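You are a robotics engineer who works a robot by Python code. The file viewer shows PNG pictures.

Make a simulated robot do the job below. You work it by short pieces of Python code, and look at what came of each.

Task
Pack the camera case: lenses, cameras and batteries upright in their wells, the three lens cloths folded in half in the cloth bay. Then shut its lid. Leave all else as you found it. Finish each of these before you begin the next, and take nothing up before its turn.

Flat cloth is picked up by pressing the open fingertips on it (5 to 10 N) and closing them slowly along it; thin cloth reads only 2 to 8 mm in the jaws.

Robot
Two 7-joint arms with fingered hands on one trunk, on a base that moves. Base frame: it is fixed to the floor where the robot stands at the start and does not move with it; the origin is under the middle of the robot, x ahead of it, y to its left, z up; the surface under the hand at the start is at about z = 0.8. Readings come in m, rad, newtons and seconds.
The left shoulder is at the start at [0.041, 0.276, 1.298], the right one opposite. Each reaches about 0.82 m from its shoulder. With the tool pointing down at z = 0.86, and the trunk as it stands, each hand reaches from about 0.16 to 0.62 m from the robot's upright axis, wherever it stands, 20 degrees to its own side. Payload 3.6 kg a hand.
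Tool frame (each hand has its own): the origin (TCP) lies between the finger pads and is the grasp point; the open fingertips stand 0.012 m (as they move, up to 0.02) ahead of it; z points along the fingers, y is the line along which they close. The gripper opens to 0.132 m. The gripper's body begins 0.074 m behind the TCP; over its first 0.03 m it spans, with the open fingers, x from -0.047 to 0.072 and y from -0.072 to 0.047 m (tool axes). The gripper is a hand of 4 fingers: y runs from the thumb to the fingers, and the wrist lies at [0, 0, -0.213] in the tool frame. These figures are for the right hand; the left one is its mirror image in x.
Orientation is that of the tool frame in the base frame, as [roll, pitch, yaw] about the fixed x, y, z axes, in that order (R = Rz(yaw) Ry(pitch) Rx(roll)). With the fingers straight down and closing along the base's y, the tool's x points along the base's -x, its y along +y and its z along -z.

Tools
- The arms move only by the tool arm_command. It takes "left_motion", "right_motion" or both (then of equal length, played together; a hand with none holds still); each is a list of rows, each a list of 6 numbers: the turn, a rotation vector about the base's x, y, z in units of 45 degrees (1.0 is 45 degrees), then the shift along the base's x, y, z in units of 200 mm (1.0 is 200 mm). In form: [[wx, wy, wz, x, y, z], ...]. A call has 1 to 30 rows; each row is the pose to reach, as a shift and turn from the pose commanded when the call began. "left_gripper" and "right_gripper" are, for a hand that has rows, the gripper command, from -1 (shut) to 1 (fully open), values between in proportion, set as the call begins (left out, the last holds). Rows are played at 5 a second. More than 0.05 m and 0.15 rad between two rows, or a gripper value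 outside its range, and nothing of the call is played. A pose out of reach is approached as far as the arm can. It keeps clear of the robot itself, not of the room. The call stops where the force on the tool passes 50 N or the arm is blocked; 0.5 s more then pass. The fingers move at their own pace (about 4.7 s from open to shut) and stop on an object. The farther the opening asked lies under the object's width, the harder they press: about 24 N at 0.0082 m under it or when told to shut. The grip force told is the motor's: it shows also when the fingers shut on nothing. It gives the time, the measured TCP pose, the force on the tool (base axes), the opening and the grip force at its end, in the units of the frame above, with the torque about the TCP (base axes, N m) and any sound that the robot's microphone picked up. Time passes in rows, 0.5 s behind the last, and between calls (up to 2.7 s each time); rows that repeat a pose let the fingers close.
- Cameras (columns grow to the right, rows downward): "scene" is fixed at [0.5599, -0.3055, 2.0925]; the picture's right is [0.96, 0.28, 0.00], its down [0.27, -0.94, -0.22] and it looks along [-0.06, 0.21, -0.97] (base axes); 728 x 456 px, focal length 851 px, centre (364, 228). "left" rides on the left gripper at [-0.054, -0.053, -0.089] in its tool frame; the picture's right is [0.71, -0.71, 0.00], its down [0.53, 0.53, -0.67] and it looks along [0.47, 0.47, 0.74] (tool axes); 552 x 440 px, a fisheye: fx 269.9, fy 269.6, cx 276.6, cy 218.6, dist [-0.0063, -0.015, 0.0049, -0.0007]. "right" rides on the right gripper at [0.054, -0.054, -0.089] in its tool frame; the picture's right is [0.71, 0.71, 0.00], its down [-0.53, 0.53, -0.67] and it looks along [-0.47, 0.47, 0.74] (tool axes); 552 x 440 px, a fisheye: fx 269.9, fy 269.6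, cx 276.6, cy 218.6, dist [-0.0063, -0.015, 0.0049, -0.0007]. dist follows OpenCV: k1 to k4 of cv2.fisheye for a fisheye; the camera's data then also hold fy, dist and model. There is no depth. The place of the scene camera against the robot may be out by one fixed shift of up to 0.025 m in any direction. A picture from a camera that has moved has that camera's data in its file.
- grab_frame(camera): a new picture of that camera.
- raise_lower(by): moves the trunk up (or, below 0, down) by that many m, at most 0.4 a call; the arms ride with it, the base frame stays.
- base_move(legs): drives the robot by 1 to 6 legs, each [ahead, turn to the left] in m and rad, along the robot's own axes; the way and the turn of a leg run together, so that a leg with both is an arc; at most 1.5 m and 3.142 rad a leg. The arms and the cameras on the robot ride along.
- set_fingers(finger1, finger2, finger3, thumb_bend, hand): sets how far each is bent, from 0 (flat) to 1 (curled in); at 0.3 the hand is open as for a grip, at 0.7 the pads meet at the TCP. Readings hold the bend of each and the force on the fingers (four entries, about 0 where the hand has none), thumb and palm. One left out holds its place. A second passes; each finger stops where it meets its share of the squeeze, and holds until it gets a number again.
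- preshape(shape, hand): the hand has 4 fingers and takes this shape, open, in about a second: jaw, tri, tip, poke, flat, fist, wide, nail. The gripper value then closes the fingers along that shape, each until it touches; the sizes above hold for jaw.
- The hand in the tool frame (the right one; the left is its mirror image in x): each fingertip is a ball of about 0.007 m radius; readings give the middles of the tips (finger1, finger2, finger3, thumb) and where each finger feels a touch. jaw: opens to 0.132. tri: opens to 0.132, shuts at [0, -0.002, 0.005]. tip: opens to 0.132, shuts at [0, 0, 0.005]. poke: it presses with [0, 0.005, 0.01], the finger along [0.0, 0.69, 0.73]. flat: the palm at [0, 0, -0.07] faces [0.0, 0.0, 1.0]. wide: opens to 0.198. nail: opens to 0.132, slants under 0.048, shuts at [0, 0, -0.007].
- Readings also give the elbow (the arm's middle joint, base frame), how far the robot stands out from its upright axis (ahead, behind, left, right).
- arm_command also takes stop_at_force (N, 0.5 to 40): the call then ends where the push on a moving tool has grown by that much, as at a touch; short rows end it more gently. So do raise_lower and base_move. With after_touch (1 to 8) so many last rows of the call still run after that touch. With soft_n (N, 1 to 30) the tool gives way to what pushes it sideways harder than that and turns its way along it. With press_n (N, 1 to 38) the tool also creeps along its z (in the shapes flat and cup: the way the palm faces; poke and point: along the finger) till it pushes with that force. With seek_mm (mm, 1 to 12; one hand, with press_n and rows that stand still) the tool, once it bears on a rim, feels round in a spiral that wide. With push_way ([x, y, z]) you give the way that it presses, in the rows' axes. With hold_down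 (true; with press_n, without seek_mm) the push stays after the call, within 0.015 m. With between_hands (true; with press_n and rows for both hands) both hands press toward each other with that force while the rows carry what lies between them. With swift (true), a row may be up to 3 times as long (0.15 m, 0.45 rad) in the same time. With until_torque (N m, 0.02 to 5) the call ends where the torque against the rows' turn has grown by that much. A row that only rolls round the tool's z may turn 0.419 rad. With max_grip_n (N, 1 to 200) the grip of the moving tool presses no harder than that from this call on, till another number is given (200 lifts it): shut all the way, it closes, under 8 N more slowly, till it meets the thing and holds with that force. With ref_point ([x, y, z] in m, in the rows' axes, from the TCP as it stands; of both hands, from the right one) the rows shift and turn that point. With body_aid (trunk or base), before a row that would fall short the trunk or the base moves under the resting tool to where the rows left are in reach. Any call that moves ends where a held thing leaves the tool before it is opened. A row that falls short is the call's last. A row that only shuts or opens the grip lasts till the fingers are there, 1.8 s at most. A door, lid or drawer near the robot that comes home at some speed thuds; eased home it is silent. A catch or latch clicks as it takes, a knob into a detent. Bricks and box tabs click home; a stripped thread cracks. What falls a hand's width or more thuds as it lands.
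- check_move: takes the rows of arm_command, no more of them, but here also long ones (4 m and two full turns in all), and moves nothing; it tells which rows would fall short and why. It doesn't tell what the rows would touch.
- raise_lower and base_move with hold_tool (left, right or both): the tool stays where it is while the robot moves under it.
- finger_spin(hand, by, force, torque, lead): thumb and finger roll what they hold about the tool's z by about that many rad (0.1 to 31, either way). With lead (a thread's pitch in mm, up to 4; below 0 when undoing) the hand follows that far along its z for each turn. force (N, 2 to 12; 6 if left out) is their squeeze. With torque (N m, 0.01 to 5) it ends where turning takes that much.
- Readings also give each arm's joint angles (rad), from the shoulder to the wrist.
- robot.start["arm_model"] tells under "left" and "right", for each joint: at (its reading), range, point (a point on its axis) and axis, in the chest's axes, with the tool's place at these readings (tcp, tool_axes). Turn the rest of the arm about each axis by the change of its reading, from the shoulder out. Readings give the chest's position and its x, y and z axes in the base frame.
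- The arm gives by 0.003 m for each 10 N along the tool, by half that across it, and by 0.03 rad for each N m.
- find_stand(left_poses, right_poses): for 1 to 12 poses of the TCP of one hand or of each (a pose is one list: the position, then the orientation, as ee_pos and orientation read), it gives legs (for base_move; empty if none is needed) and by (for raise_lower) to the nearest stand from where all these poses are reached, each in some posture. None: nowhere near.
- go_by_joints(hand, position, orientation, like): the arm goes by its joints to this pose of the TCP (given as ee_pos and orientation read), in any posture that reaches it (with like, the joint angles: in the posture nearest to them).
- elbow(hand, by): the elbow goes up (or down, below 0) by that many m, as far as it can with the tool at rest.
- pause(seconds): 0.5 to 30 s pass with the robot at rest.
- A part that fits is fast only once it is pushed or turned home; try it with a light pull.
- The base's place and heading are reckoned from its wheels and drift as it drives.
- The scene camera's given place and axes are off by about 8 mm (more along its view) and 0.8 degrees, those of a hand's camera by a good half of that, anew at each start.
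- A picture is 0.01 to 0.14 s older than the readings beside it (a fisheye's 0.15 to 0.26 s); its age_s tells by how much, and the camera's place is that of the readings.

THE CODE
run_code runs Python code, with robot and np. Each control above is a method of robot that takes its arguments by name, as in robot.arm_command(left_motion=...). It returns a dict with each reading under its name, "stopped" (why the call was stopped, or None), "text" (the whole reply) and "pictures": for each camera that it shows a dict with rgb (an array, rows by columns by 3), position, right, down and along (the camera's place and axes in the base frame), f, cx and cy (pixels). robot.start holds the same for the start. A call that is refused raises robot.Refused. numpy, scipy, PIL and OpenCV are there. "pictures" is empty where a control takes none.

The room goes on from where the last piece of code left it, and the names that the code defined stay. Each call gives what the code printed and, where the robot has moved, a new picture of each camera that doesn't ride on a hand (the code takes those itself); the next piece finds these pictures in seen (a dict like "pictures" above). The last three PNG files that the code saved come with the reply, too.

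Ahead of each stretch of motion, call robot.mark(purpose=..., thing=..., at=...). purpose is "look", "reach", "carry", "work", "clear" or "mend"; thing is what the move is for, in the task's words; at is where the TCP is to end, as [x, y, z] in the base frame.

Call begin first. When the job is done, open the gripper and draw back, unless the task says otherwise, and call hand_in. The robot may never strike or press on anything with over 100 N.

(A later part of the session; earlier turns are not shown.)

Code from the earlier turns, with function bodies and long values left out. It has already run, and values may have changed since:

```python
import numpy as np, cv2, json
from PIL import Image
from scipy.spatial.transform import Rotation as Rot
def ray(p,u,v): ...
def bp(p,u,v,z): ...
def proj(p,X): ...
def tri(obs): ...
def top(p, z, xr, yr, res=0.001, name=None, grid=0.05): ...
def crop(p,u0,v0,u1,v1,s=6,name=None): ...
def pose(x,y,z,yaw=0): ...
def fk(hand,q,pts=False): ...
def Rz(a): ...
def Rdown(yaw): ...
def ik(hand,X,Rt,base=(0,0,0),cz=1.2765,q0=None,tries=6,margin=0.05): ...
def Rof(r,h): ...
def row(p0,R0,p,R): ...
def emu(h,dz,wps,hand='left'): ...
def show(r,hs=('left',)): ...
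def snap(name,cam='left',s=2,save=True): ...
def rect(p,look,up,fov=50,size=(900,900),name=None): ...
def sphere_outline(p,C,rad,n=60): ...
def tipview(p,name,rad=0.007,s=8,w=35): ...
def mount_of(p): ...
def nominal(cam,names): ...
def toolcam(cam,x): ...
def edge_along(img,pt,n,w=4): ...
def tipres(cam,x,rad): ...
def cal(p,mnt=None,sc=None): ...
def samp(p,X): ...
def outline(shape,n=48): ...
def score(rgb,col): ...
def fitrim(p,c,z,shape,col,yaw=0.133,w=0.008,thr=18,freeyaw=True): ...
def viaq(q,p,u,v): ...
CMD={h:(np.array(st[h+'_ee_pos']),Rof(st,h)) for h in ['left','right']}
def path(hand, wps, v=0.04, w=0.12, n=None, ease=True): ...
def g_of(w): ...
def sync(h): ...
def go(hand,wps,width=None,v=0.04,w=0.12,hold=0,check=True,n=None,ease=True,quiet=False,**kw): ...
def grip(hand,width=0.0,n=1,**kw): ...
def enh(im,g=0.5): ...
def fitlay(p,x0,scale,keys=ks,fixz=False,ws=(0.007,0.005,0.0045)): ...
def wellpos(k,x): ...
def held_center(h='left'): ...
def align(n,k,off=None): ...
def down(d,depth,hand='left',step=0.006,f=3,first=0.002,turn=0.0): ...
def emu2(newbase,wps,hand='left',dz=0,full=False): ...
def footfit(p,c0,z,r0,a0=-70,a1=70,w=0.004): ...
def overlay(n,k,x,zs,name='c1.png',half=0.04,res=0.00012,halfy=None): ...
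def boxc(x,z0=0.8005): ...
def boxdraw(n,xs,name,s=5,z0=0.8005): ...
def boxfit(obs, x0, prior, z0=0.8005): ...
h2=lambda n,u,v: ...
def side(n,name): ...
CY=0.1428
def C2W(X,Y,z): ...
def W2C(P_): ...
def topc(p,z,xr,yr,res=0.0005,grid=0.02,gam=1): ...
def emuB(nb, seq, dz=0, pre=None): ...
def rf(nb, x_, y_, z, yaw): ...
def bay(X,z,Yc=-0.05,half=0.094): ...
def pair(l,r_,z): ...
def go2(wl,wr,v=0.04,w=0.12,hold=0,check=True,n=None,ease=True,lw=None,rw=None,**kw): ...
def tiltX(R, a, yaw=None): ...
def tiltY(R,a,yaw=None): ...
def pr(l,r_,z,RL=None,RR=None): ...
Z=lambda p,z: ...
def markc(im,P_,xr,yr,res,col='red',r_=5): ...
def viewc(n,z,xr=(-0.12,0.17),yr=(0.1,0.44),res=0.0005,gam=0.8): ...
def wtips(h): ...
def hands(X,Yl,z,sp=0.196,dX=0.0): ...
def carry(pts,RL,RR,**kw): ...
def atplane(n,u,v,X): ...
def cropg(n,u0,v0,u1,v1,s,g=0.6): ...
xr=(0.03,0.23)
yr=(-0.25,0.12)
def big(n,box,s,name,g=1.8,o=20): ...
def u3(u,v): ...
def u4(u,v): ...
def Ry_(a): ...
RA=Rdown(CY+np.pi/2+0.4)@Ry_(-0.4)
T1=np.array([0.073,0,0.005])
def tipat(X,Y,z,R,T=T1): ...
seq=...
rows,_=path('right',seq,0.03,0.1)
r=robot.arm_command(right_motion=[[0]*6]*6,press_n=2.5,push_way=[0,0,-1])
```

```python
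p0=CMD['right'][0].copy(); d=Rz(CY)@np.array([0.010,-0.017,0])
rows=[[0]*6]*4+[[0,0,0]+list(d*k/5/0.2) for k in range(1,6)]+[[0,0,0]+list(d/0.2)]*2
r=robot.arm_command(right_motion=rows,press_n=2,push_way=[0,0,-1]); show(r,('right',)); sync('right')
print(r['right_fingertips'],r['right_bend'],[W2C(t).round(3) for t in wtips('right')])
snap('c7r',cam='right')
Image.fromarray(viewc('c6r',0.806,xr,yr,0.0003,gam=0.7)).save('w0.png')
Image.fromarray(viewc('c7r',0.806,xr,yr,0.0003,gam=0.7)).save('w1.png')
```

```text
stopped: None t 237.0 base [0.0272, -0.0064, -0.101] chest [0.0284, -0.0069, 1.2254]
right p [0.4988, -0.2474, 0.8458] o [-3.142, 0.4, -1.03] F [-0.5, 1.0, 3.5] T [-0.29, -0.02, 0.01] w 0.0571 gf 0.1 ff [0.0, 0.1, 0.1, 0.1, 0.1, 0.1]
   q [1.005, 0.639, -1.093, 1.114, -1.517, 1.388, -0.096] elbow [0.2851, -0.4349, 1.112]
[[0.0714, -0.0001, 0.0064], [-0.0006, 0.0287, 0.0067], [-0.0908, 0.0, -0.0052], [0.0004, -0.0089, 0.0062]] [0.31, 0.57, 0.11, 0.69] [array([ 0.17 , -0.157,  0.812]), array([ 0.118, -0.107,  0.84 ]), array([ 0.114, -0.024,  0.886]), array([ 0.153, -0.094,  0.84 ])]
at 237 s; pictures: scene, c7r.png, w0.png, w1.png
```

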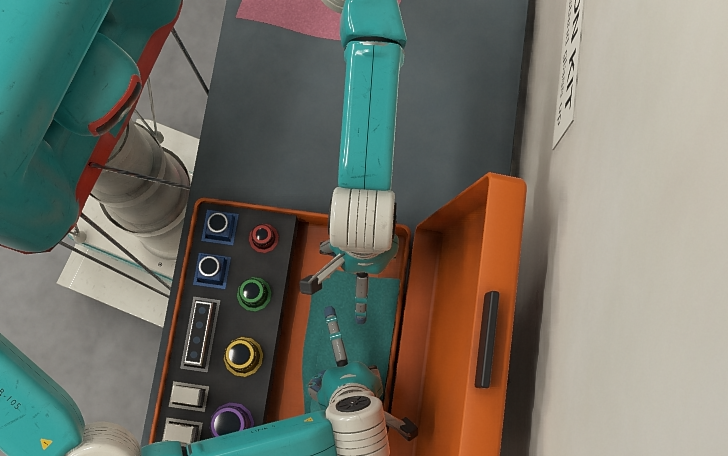

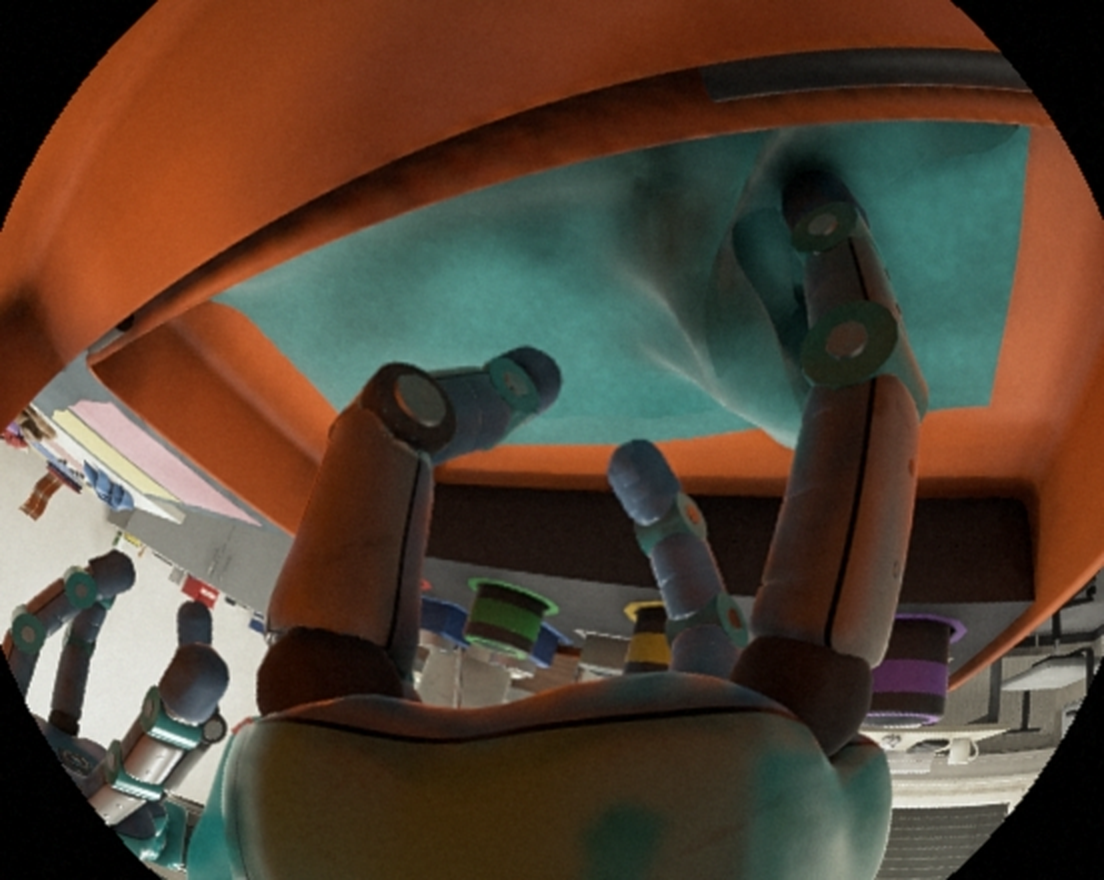

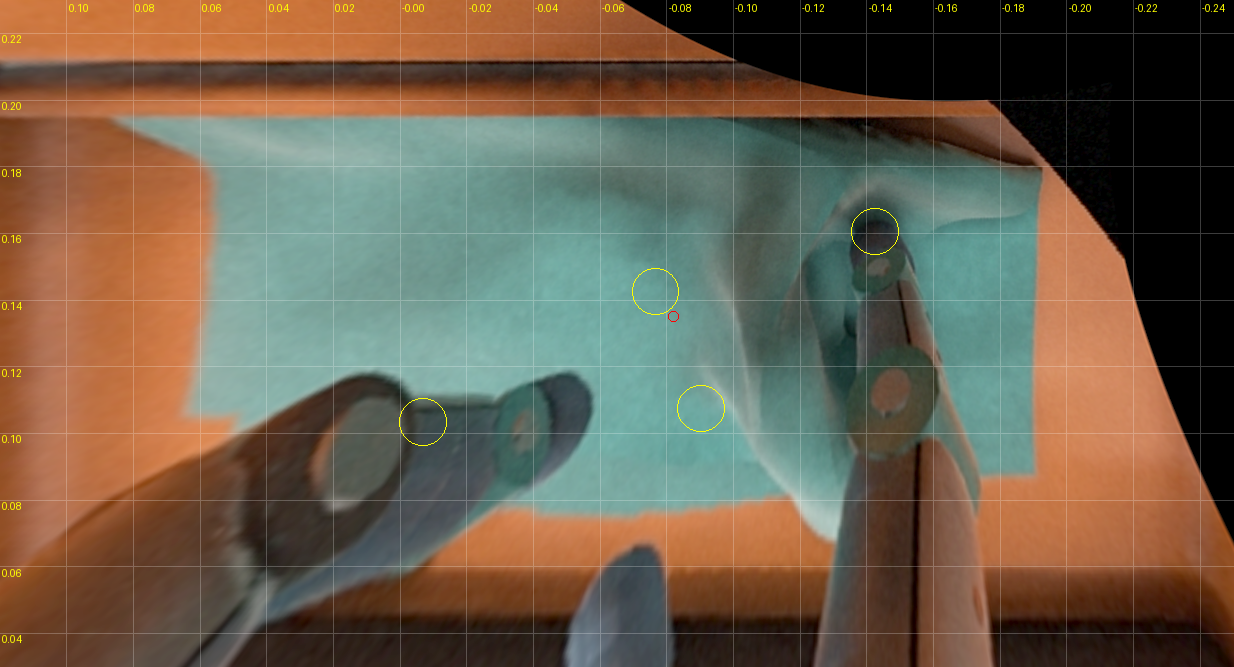

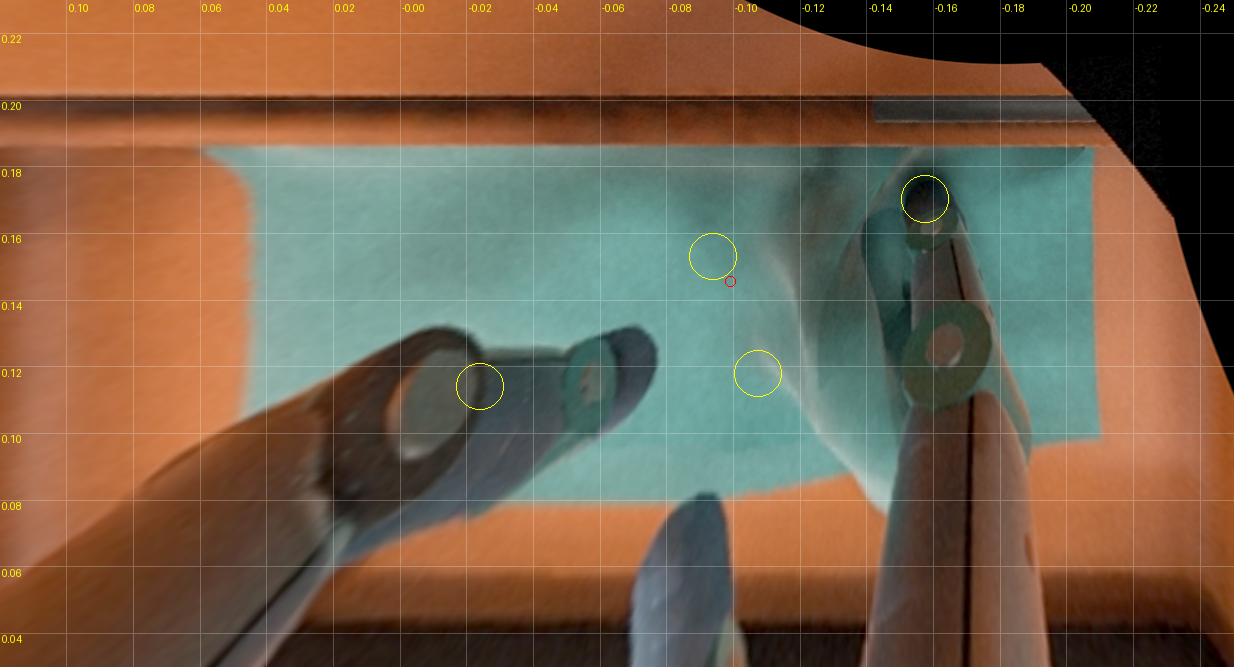

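```python
RL0=Rdown(CY-np.pi/2)
robot.mark(purpose='mend',thing='teal lens cloth (pull the buckle out)',at=[float(v) for v in C2W(0.13,0.012,0.816)])
r=robot.set_fingers(hand='right',finger3=0.6)
pr,Rr=CMD['right']
r=go2([(C2W(0.14,0.045,0.90),RL0),(C2W(0.134,0.03,0.865),RL0)],[(pr+[0,0,0.0005],Rr),(pr+[0,0,0.001],Rr)],n=18,hold=3,lw=0.03)
snap('c8s',cam='scene'); snap('c8l',cam='left'); snap('c8r',cam='right')
```

```text
stopped: None t 242.6 base [0.0272, -0.0064, -0.101] chest [0.0285, -0.0069, 1.2254]
left p [0.4685, -0.121, 0.8649] o [-3.138, -0.004, 1.716] F [-0.1, 0.1, 0.1] T [-0.02, -0.01, 0.02] w 0.0304 gf 0.1 ff [0.0, 0.1, 0.0, 0.1, 0.0, 0.0]
   q [1.365, 0.003, -1.421, 0.939, -1.756, 1.34, -1.691] elbow [0.367, 0.1399, 1.1521]
right p [0.4987, -0.2477, 0.8458] o [-3.142, 0.4, -1.028] F [0.1, 1.2, 2.1] T [-0.21, 0.0, 0.05] w 0.0571 gf 0.0 ff [0.0, 0.1, 0.0, 0.0, 0.0, 0.0]
   q [1.005, 0.639, -1.094, 1.115, -1.517, 1.388, -0.096] elbow [0.2851, -0.4349, 1.112]
left tips [[-0.0227, -0.0002, 0.0043], [-0.0002, 0.0206, 0.0057], [0.0214, -0.0001, 0.0053], [0.0, -0.0222, 0.0048]] [0.61, 0.62, 0.61, 0.61]
right tips [[0.0714, -0.0001, 0.0064], [-0.0006, 0.0287, 0.0067], [-0.0231, 0.0, 0.0053], [0.0004, -0.0089, 0.0062]] [0.31, 0.57, 0.6, 0.69]
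at 243 s; pictures: scene, c8s.png, c8l.png, c8r.png
```

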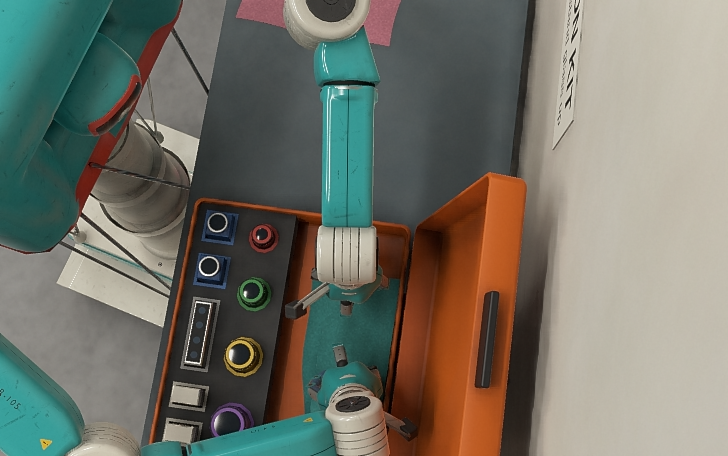

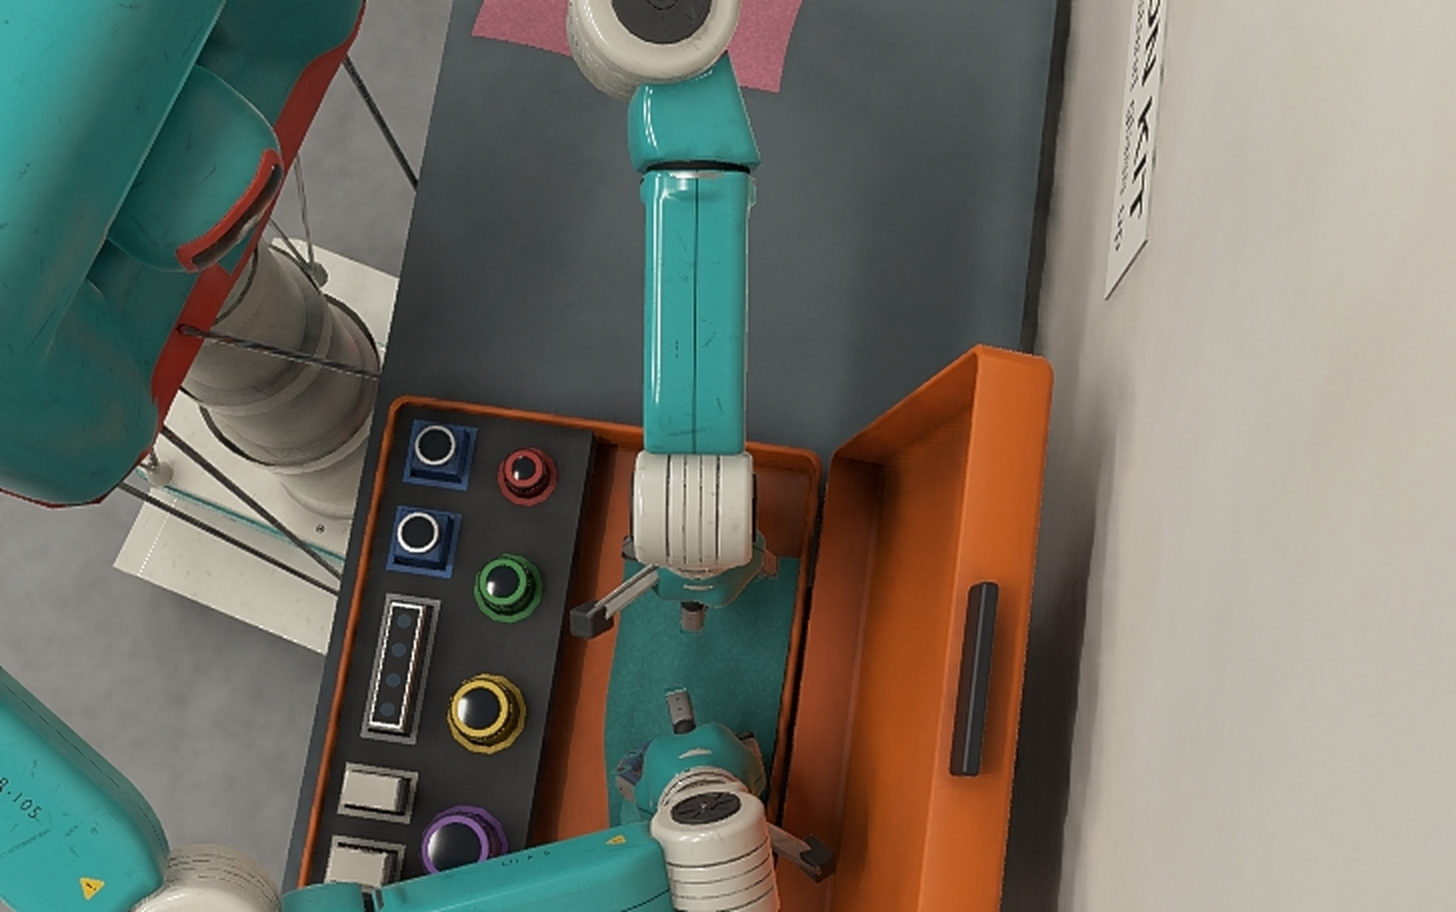

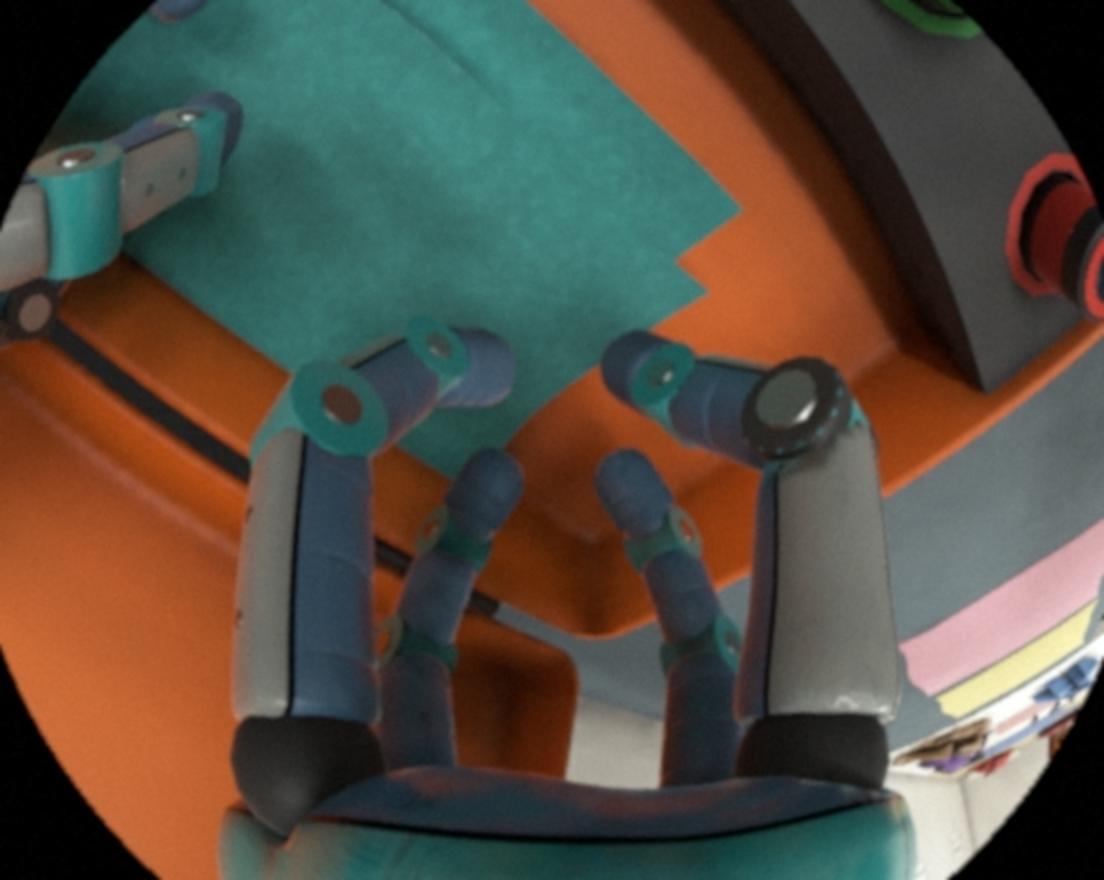

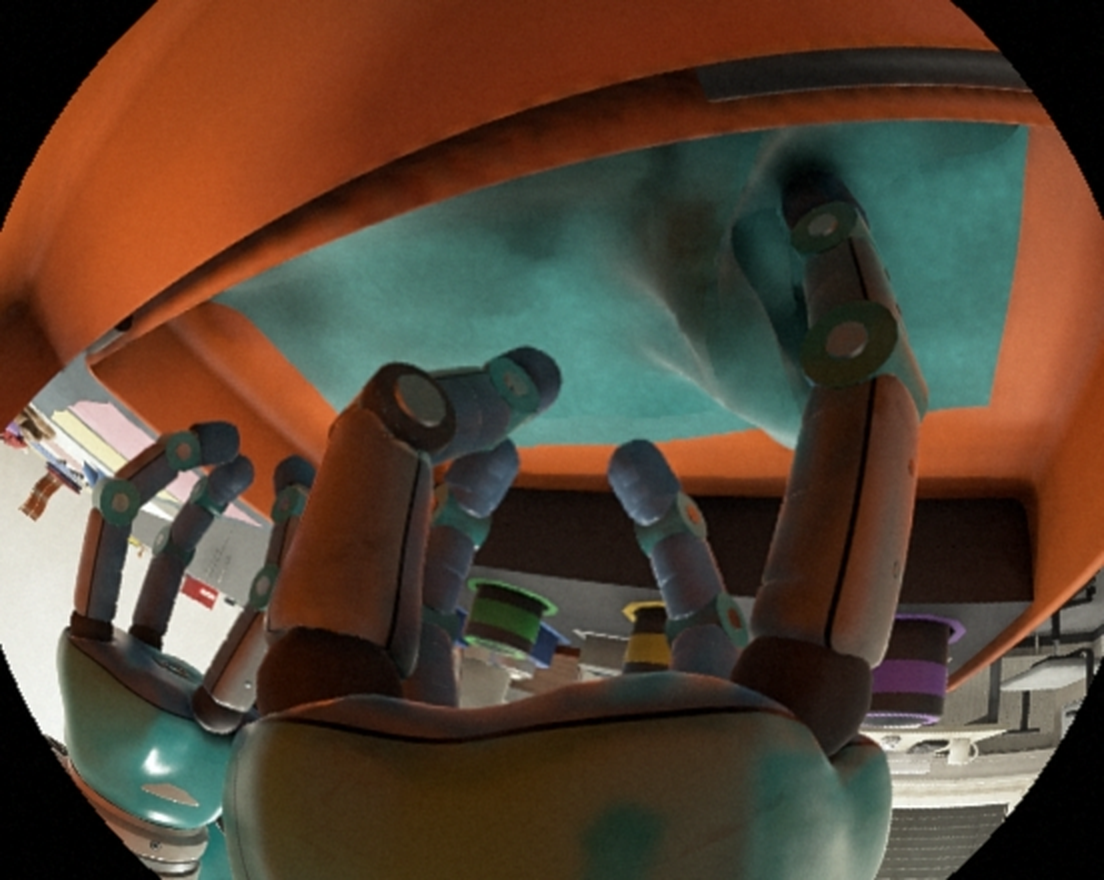

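```python
Image.fromarray(viewc('c8l',0.806,xr,(-0.1,0.13),0.00025,gam=0.7)).save('w0.png')
```

```text
at 243 s; pictures: w0.png
```

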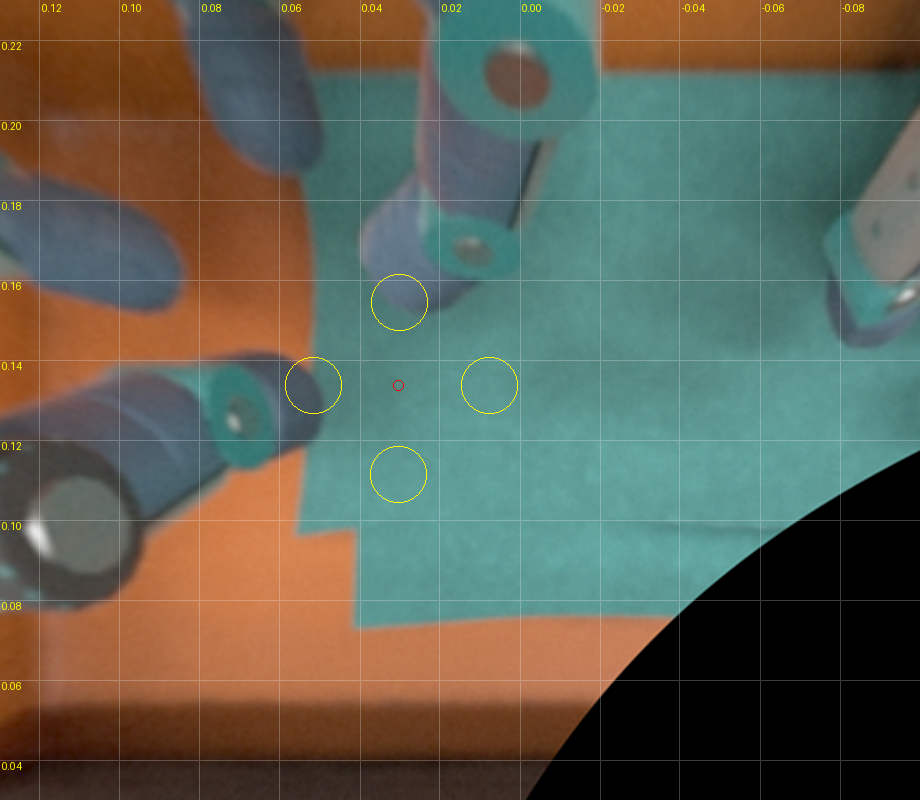

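```python
r=go('left',[(C2W(0.131,0.014,0.84),RL0),(C2W(0.13,0.01,0.822),RL0)],v=0.015)
r=robot.arm_command(right_motion=[[0]*6]*3,press_n=1.2,push_way=[0,0,-1],hold_down=True); show(r,('right',))
d=Rz(CY)@np.array([-0.007,0.02,0])
rows=[[0]*6]*6+[[0,0,0]+list(d*k/6/0.2) for k in range(1,7)]+[[0,0,0]+list(d/0.2)]*2
r=robot.arm_command(left_motion=rows,press_n=6); show(r,('left','right')); sync('left')
print([W2C(t).round(3) for t in wtips('left')],[W2C(t).round(3) for t in wtips('right')])
snap('c9s',cam='scene',save=False); snap('c9l',cam='left'); snap('c9r',cam='right')
Image.fromarray(viewc('c9r',0.806,xr,yr,0.0003,gam=0.7)).save('w1.png')
```

```text
CHECK: left hand would fall short: row 4, 5 (row 4: the arm would meet the robot's body; short by 0.009 m and 0.0 rad; the last pose is in reach with the trunk moved by -0.1 m; with body_aid the robot looks for a place from which the rows are in reach)
left fingertips at the last pose, as now bent (base frame): [[0.471, -0.164, 0.817], [0.488, -0.139, 0.817], [0.464, -0.12, 0.817], [0.446, -0.145, 0.817]]
stopped: None t 243.4 base [0.0272, -0.0064, -0.101] chest [0.0285, -0.0069, 1.2254]
right p [0.4984, -0.2471, 0.846] o [-3.142, 0.4, -1.03] F [0.3, 0.7, 1.4] T [-0.18, 0.03, 0.04] w 0.0578 gf 0.0 ff [0.0, 0.0, 0.0, 0.0, 0.1, 0.0]
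   q [1.004, 0.641, -1.093, 1.117, -1.517, 1.388, -0.094] elbow [0.284, -0.435, 1.1119]
stopped: None t 246.7 base [0.0272, -0.0064, -0.101] chest [0.0286, -0.007, 1.2254]
left p [0.459, -0.1024, 0.8337] o [-3.138, -0.002, 1.717] F [-0.3, -0.1, 0.2] T [0.01, -0.04, 0.0] w 0.0304 gf 0.1 ff [0.0, 0.0, 0.0, 0.1, 0.0, 0.0]
   q [1.302, 0.047, -1.466, 1.016, -1.792, 1.292, -1.653] elbow [0.3691, 0.1591, 1.135]
right p [0.4984, -0.247, 0.846] o [-3.142, 0.4, -1.03] F [0.3, 0.9, 1.4] T [-0.2, 0.04, 0.06] w 0.0578 gf 0.1 ff [0.0, 0.1, 0.1, 0.0, 0.1, 0.0]
   q [1.004, 0.641, -1.094, 1.119, -1.517, 1.388, -0.093] elbow [0.284, -0.435, 1.1119]
[array([0.127, 0.027, 0.829]), array([0.147, 0.05 , 0.828]), array([0.127, 0.071, 0.828]), array([0.105, 0.05 , 0.829])] [array([ 0.17 , -0.157,  0.812]), array([ 0.118, -0.107,  0.84 ]), array([ 0.136, -0.077,  0.85 ]), array([ 0.153, -0.093,  0.84 ])]
at 247 s; pictures: scene, c9l.png, c9r.png, w1.png
```

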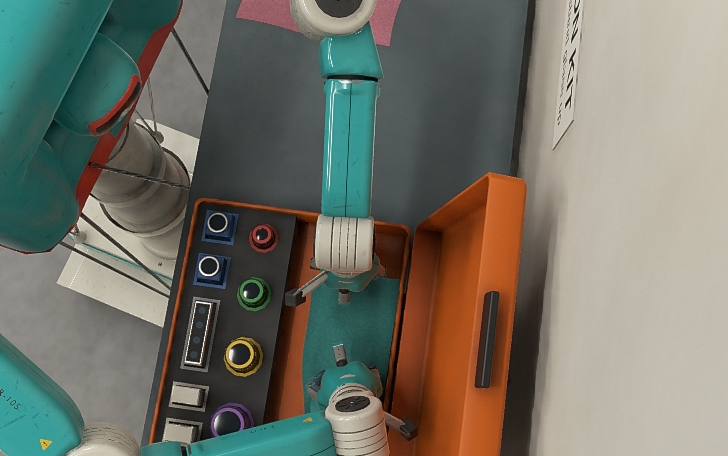

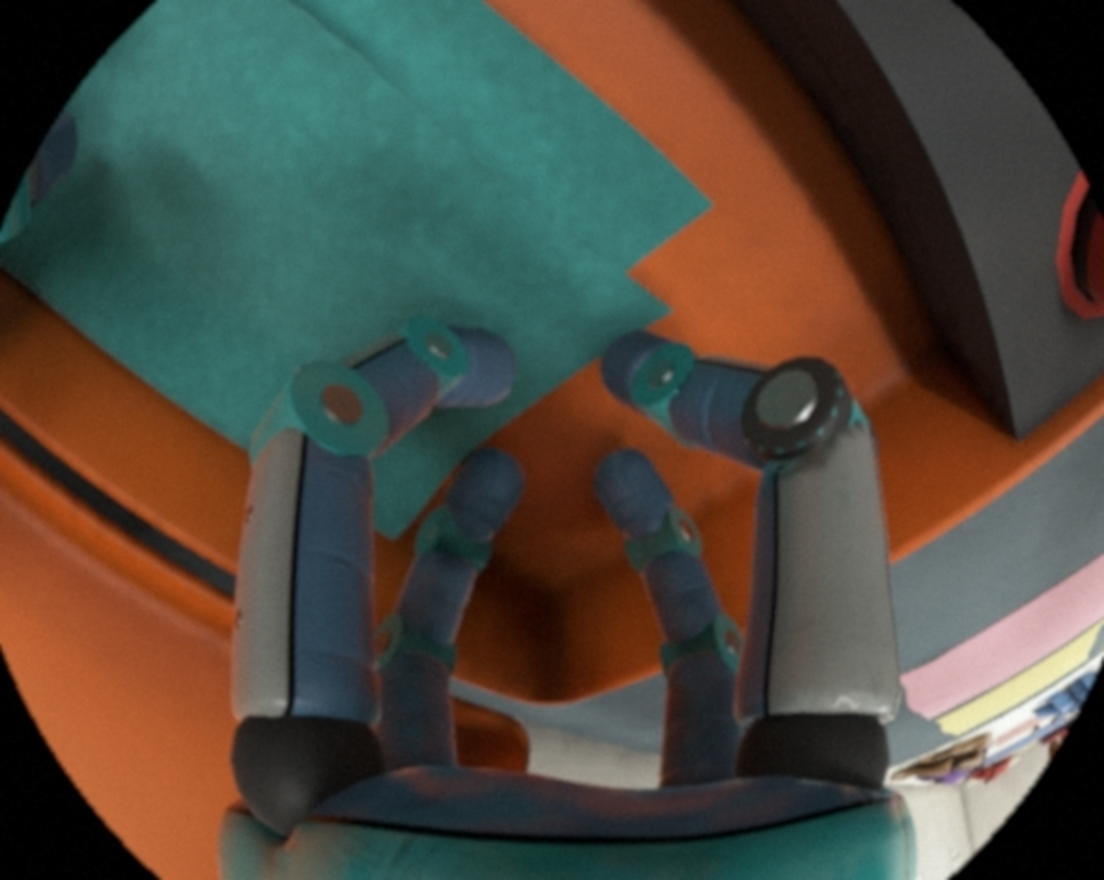

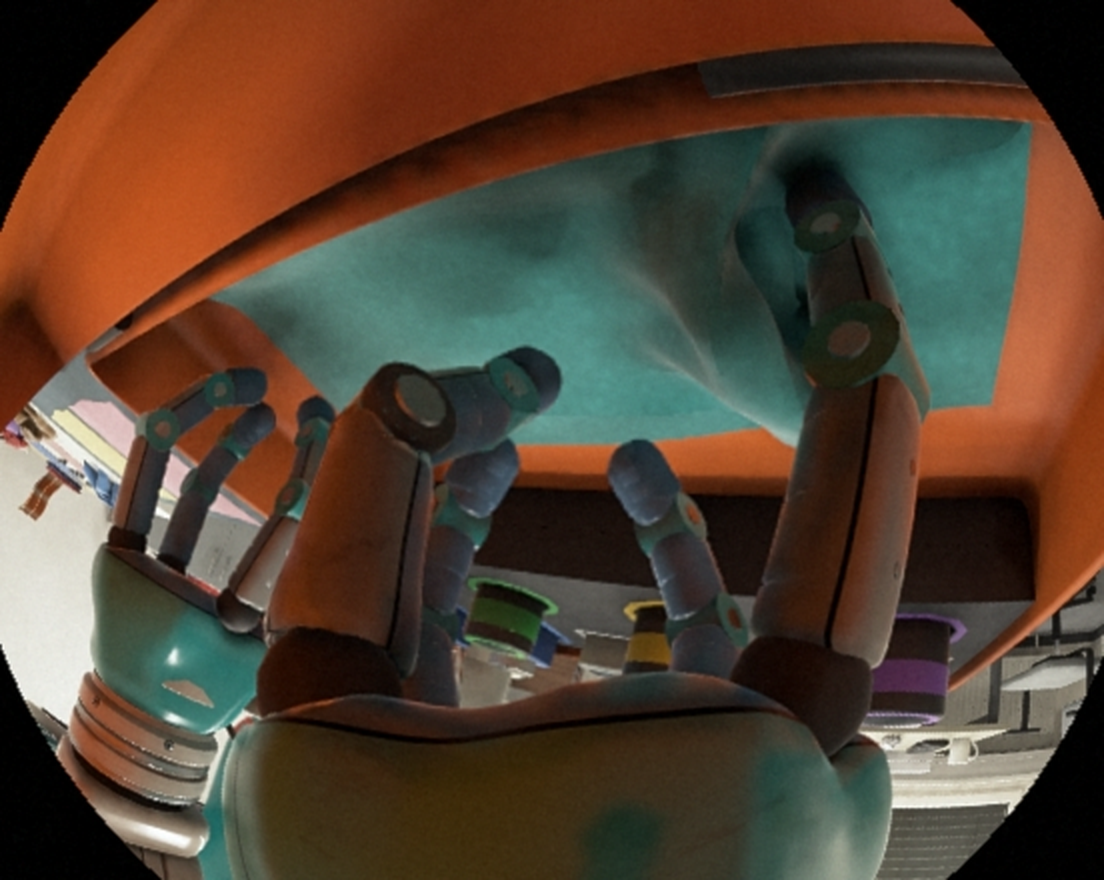

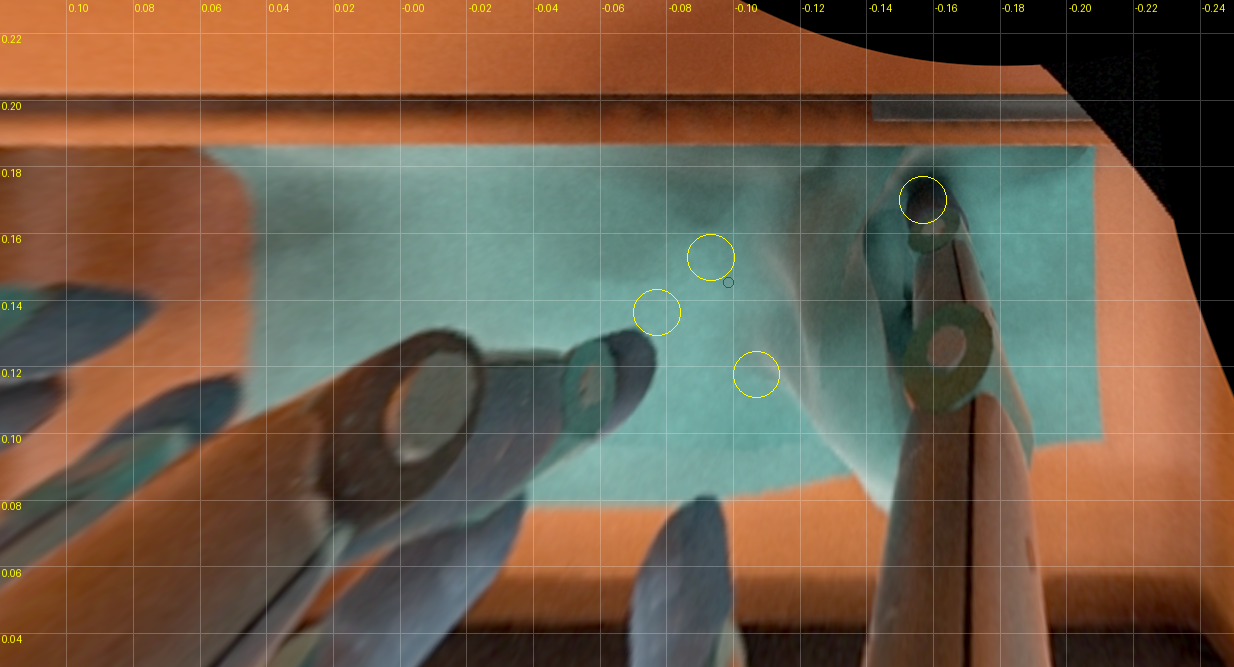

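```python
_go,_go2=go,go2
def go(*a,**k):
    r=_go(*a,**k)
    if r is None: raise RuntimeError('not reachable')
    return r
def go2(*a,**k):
    r=_go2(*a,**k)
    if r is None: raise RuntimeError('not reachable')
    return r
def chk(hand,wps,v=0.015,w=0.1):
    rows,_=path(hand,wps,v,w); t=robot.check_move(**{hand+'_motion':rows})['text']
    return 'ok' if t.startswith('every') else t[:230]
for Y in (0.01,0.018,0.025):
  for a_ in (0,-0.05,-0.1,-0.15):
    R=tiltX(RL0,a_)
    print(Y,a_,'wrist',W2C(C2W(0.125,Y,0.816)+R@[0,0,-0.213]).round(3),chk('left',[(C2W(0.126,Y+0.005,0.833),R),(C2W(0.125,Y,0.814),R)]))
```

```text
0.01 0 wrist [0.125 0.01  1.029] left hand would fall short: row 5, 6 (row 5: the arm would meet the robot's body; short by 0.01 m and 0.0 rad; the last pose is in reach with the trunk moved by -0.1 m; with body_aid the robot looks for a place from which the rows
0.01 -0.05 wrist [0.125 0.021 1.029] ok
0.01 -0.1 wrist [0.125 0.031 1.028] ok
0.01 -0.15 wrist [0.125 0.042 1.027] ok
0.018 0 wrist [0.125 0.018 1.029] ok
0.018 -0.05 wrist [0.125 0.029 1.029] ok
0.018 -0.1 wrist [0.125 0.039 1.028] ok
0.018 -0.15 wrist [0.125 0.05  1.027] ok
0.025 0 wrist [0.125 0.025 1.029] ok
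0.025 -0.05 wrist [0.125 0.036 1.029] ok
0.025 -0.1 wrist [0.125 0.046 1.028] ok
0.025 -0.15 wrist [0.125 0.057 1.027] ok
at 247 s; pictures: scene
```

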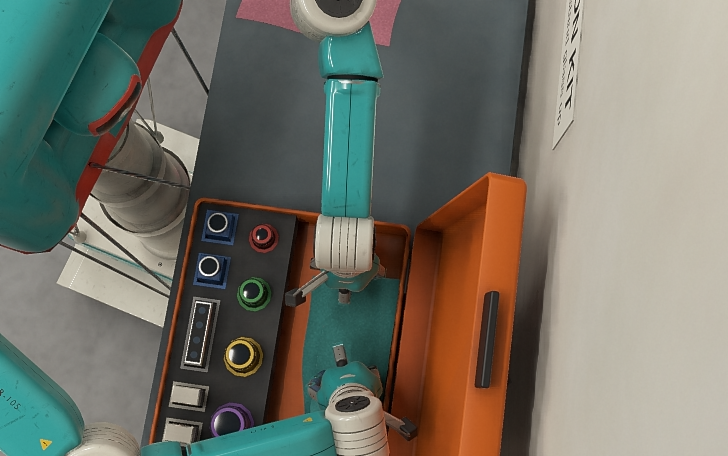

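```python
RL1=tiltX(RL0,-0.05)
r=go('left',[(C2W(0.127,0.02,0.832),RL1),(C2W(0.127,0.012,0.821),RL1)],v=0.012)
d=Rz(CY)@np.array([-0.007,0.02,0])
rows=[[0]*6]*6+[[0,0,0]+list(d*k/6/0.2) for k in range(1,7)]+[[0,0,0]+list(d/0.2)]*2
r=robot.arm_command(left_motion=rows,press_n=6); show(r,('left','right')); sync('left')
print([W2C(t).round(3) for t in wtips('left')],[W2C(t).round(3) for t in wtips('right')])
snap('c9s',cam='scene',save=False); snap('c9l',cam='left'); snap('c9r',cam='right')
Image.fromarray(viewc('c9r',0.806,xr,yr,0.0003,gam=0.7)).save('w1.png')
```

```text
stopped: None t 248.4 base [0.0272, -0.0064, -0.101] chest [0.0286, -0.007, 1.2254]
left p [0.4644, -0.1399, 0.8207] o [-3.142, 0.049, 1.709] F [-0.3, 0.1, 0.2] T [-0.03, -0.04, 0.0] w 0.0304 gf 0.1 ff [0.0, 0.1, 0.0, 0.1, 0.1, 0.0]
   q [1.299, -0.098, -1.45, 0.775, -1.782, 1.22, -1.763] elbow [0.3469, 0.1201, 1.127]
stopped: None t 251.7 base [0.0272, -0.0064, -0.101] chest [0.0281, -0.0071, 1.2254]
left p [0.4542, -0.1232, 0.8184] o [-3.14, 0.051, 1.709] F [0.6, -2.2, 6.5] T [0.09, 0.03, 0.01] w 0.0294 gf 0.1 ff [0.0, 0.0, 0.1, 0.0, 0.0, 0.0]
   q [1.279, -0.009, -1.475, 0.944, -1.806, 1.218, -1.677] elbow [0.3602, 0.146, 1.1249]
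right p [0.4985, -0.2472, 0.8461] o [-3.142, 0.4, -1.028] F [0.3, 1.2, 1.1] T [-0.15, 0.07, 0.07] w 0.0571 gf 0.0 ff [0.0, 0.0, 0.1, 0.0, 0.0, 0.0]
   q [1.005, 0.639, -1.093, 1.114, -1.517, 1.389, -0.096] elbow [0.285, -0.4349, 1.1119]
[array([0.119, 0.007, 0.815]), array([0.14 , 0.03 , 0.813]), array([0.119, 0.051, 0.812]), array([0.097, 0.03 , 0.812])] [array([ 0.17 , -0.157,  0.812]), array([ 0.118, -0.107,  0.84 ]), array([ 0.136, -0.077,  0.85 ]), array([ 0.153, -0.094,  0.84 ])]
at 252 s; pictures: scene, c9l.png, c9r.png, w1.png
```

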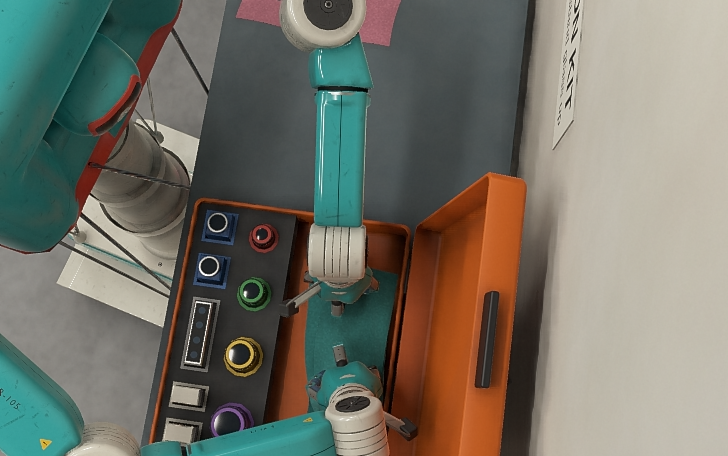

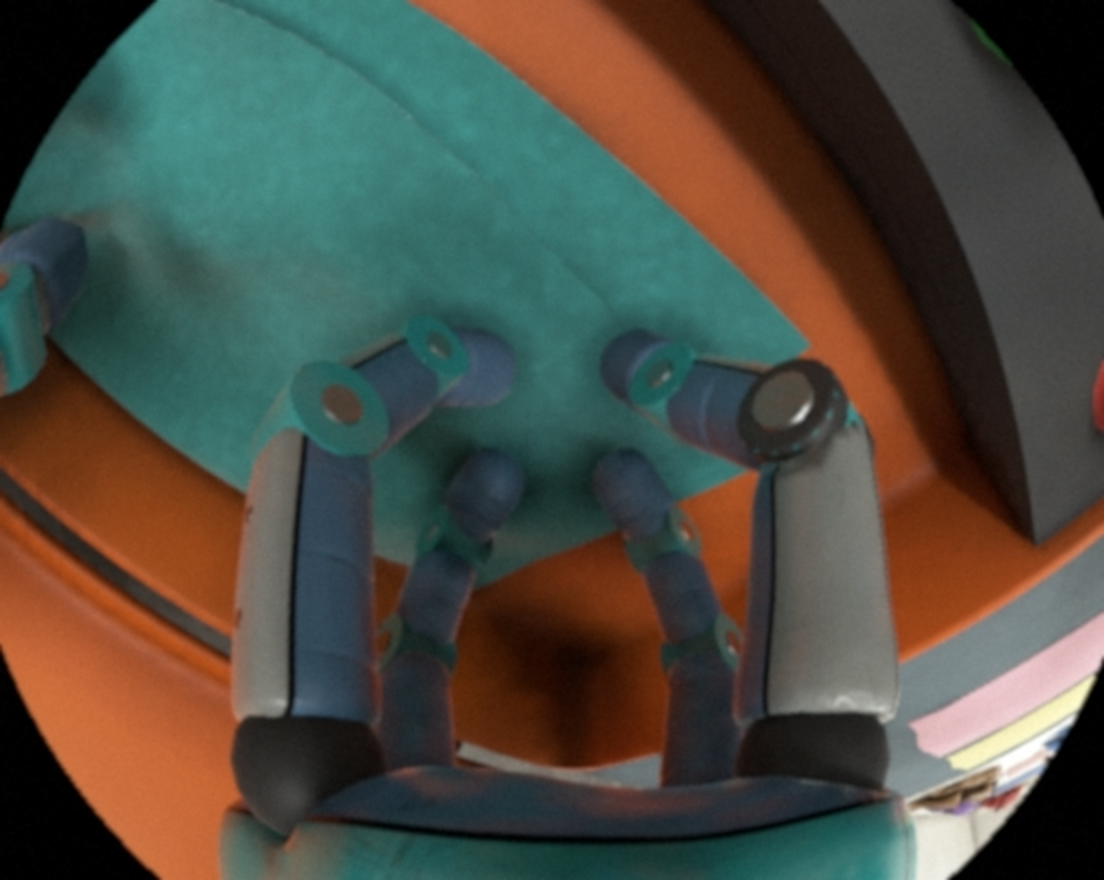

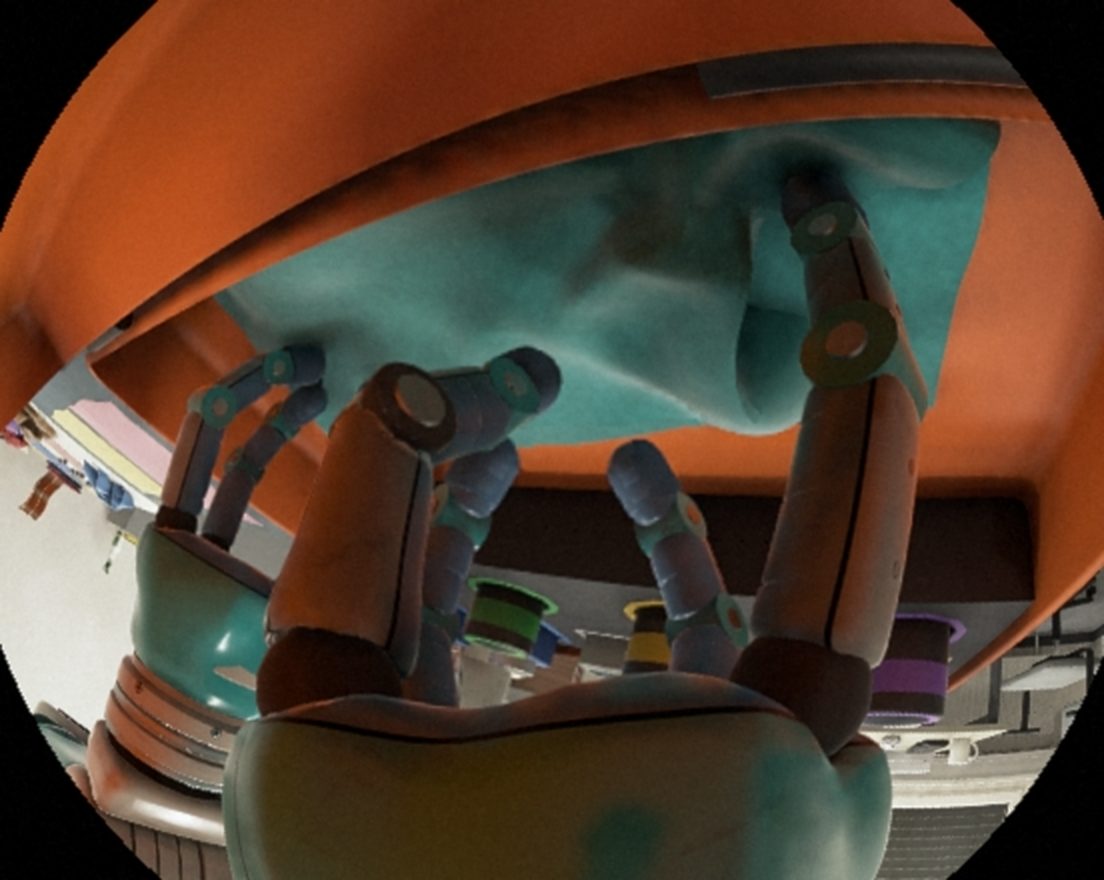

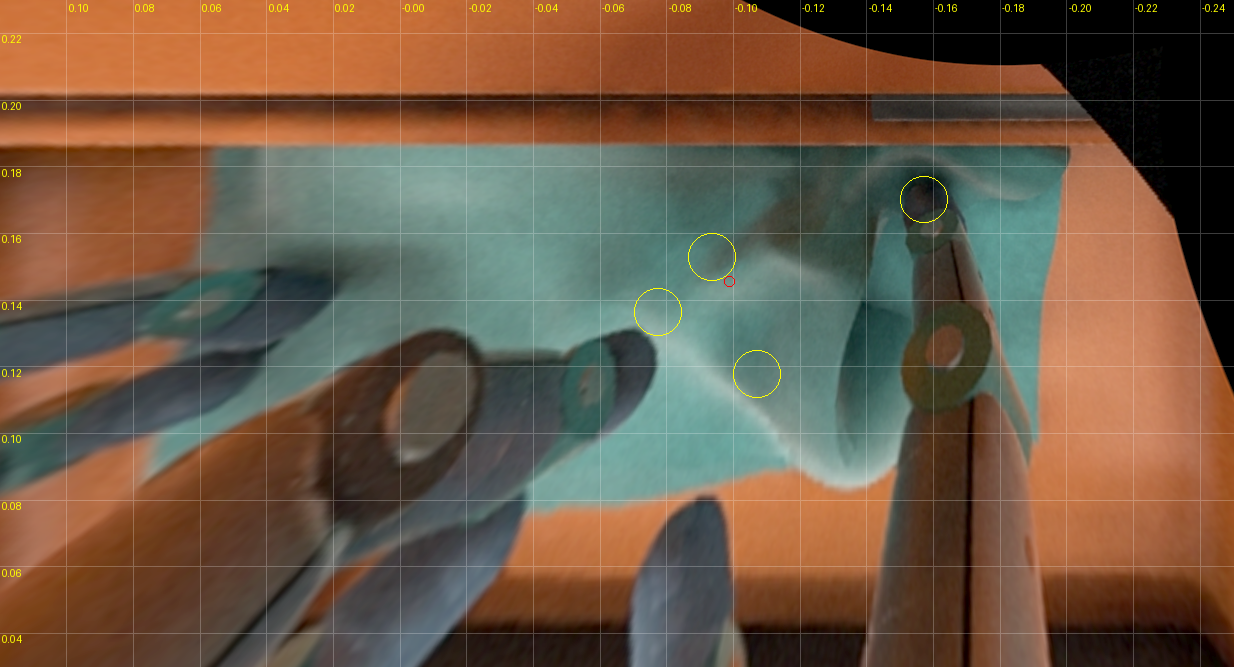

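```python
d=Rz(CY)@np.array([-0.008,0.02,0])
rows=[[0,0,0]+list(d*k/6/0.2) for k in range(1,7)]+[[0,0,0]+list(d/0.2)]*3
r=robot.arm_command(left_motion=rows,press_n=6); show(r,('left','right')); sync('left')
print([W2C(t).round(3) for t in wtips('left')],[W2C(t).round(3) for t in wtips('right')])
snap('c10s',cam='scene',save=False); snap('c10l',cam='left'); snap('c10r',cam='right')
Image.fromarray(viewc('c10r',0.806,xr,yr,0.0003,gam=0.7)).save('w1.png')
```

```text
stopped: None t 253.7 base [0.0272, -0.0064, -0.101] chest [0.0282, -0.007, 1.2254]
left p [0.4438, -0.1039, 0.8187] o [3.142, 0.049, 1.709] F [0.8, -2.3, 5.6] T [0.09, 0.0, 0.0] w 0.0294 gf 0.0 ff [0.0, 0.1, 0.0, 0.0, 0.0, 0.1]
   q [1.267, 0.079, -1.496, 1.108, -1.831, 1.22, -1.593] elbow [0.3701, 0.171, 1.1251]
right p [0.4986, -0.247, 0.8462] o [-3.142, 0.4, -1.028] F [0.2, 1.5, 1.6] T [-0.17, 0.07, 0.07] w 0.0568 gf 0.1 ff [0.1, 0.0, 0.0, 0.0, 0.1, 0.1]
   q [1.005, 0.639, -1.093, 1.115, -1.517, 1.389, -0.096] elbow [0.285, -0.4349, 1.1119]
[array([0.111, 0.028, 0.816]), array([0.132, 0.05 , 0.813]), array([0.112, 0.072, 0.812]), array([0.092, 0.05 , 0.813])] [array([ 0.17 , -0.157,  0.814]), array([ 0.118, -0.107,  0.84 ]), array([ 0.136, -0.077,  0.85 ]), array([ 0.153, -0.093,  0.84 ])]
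at 254 s; pictures: scene, c10l.png, c10r.png, w1.png
```

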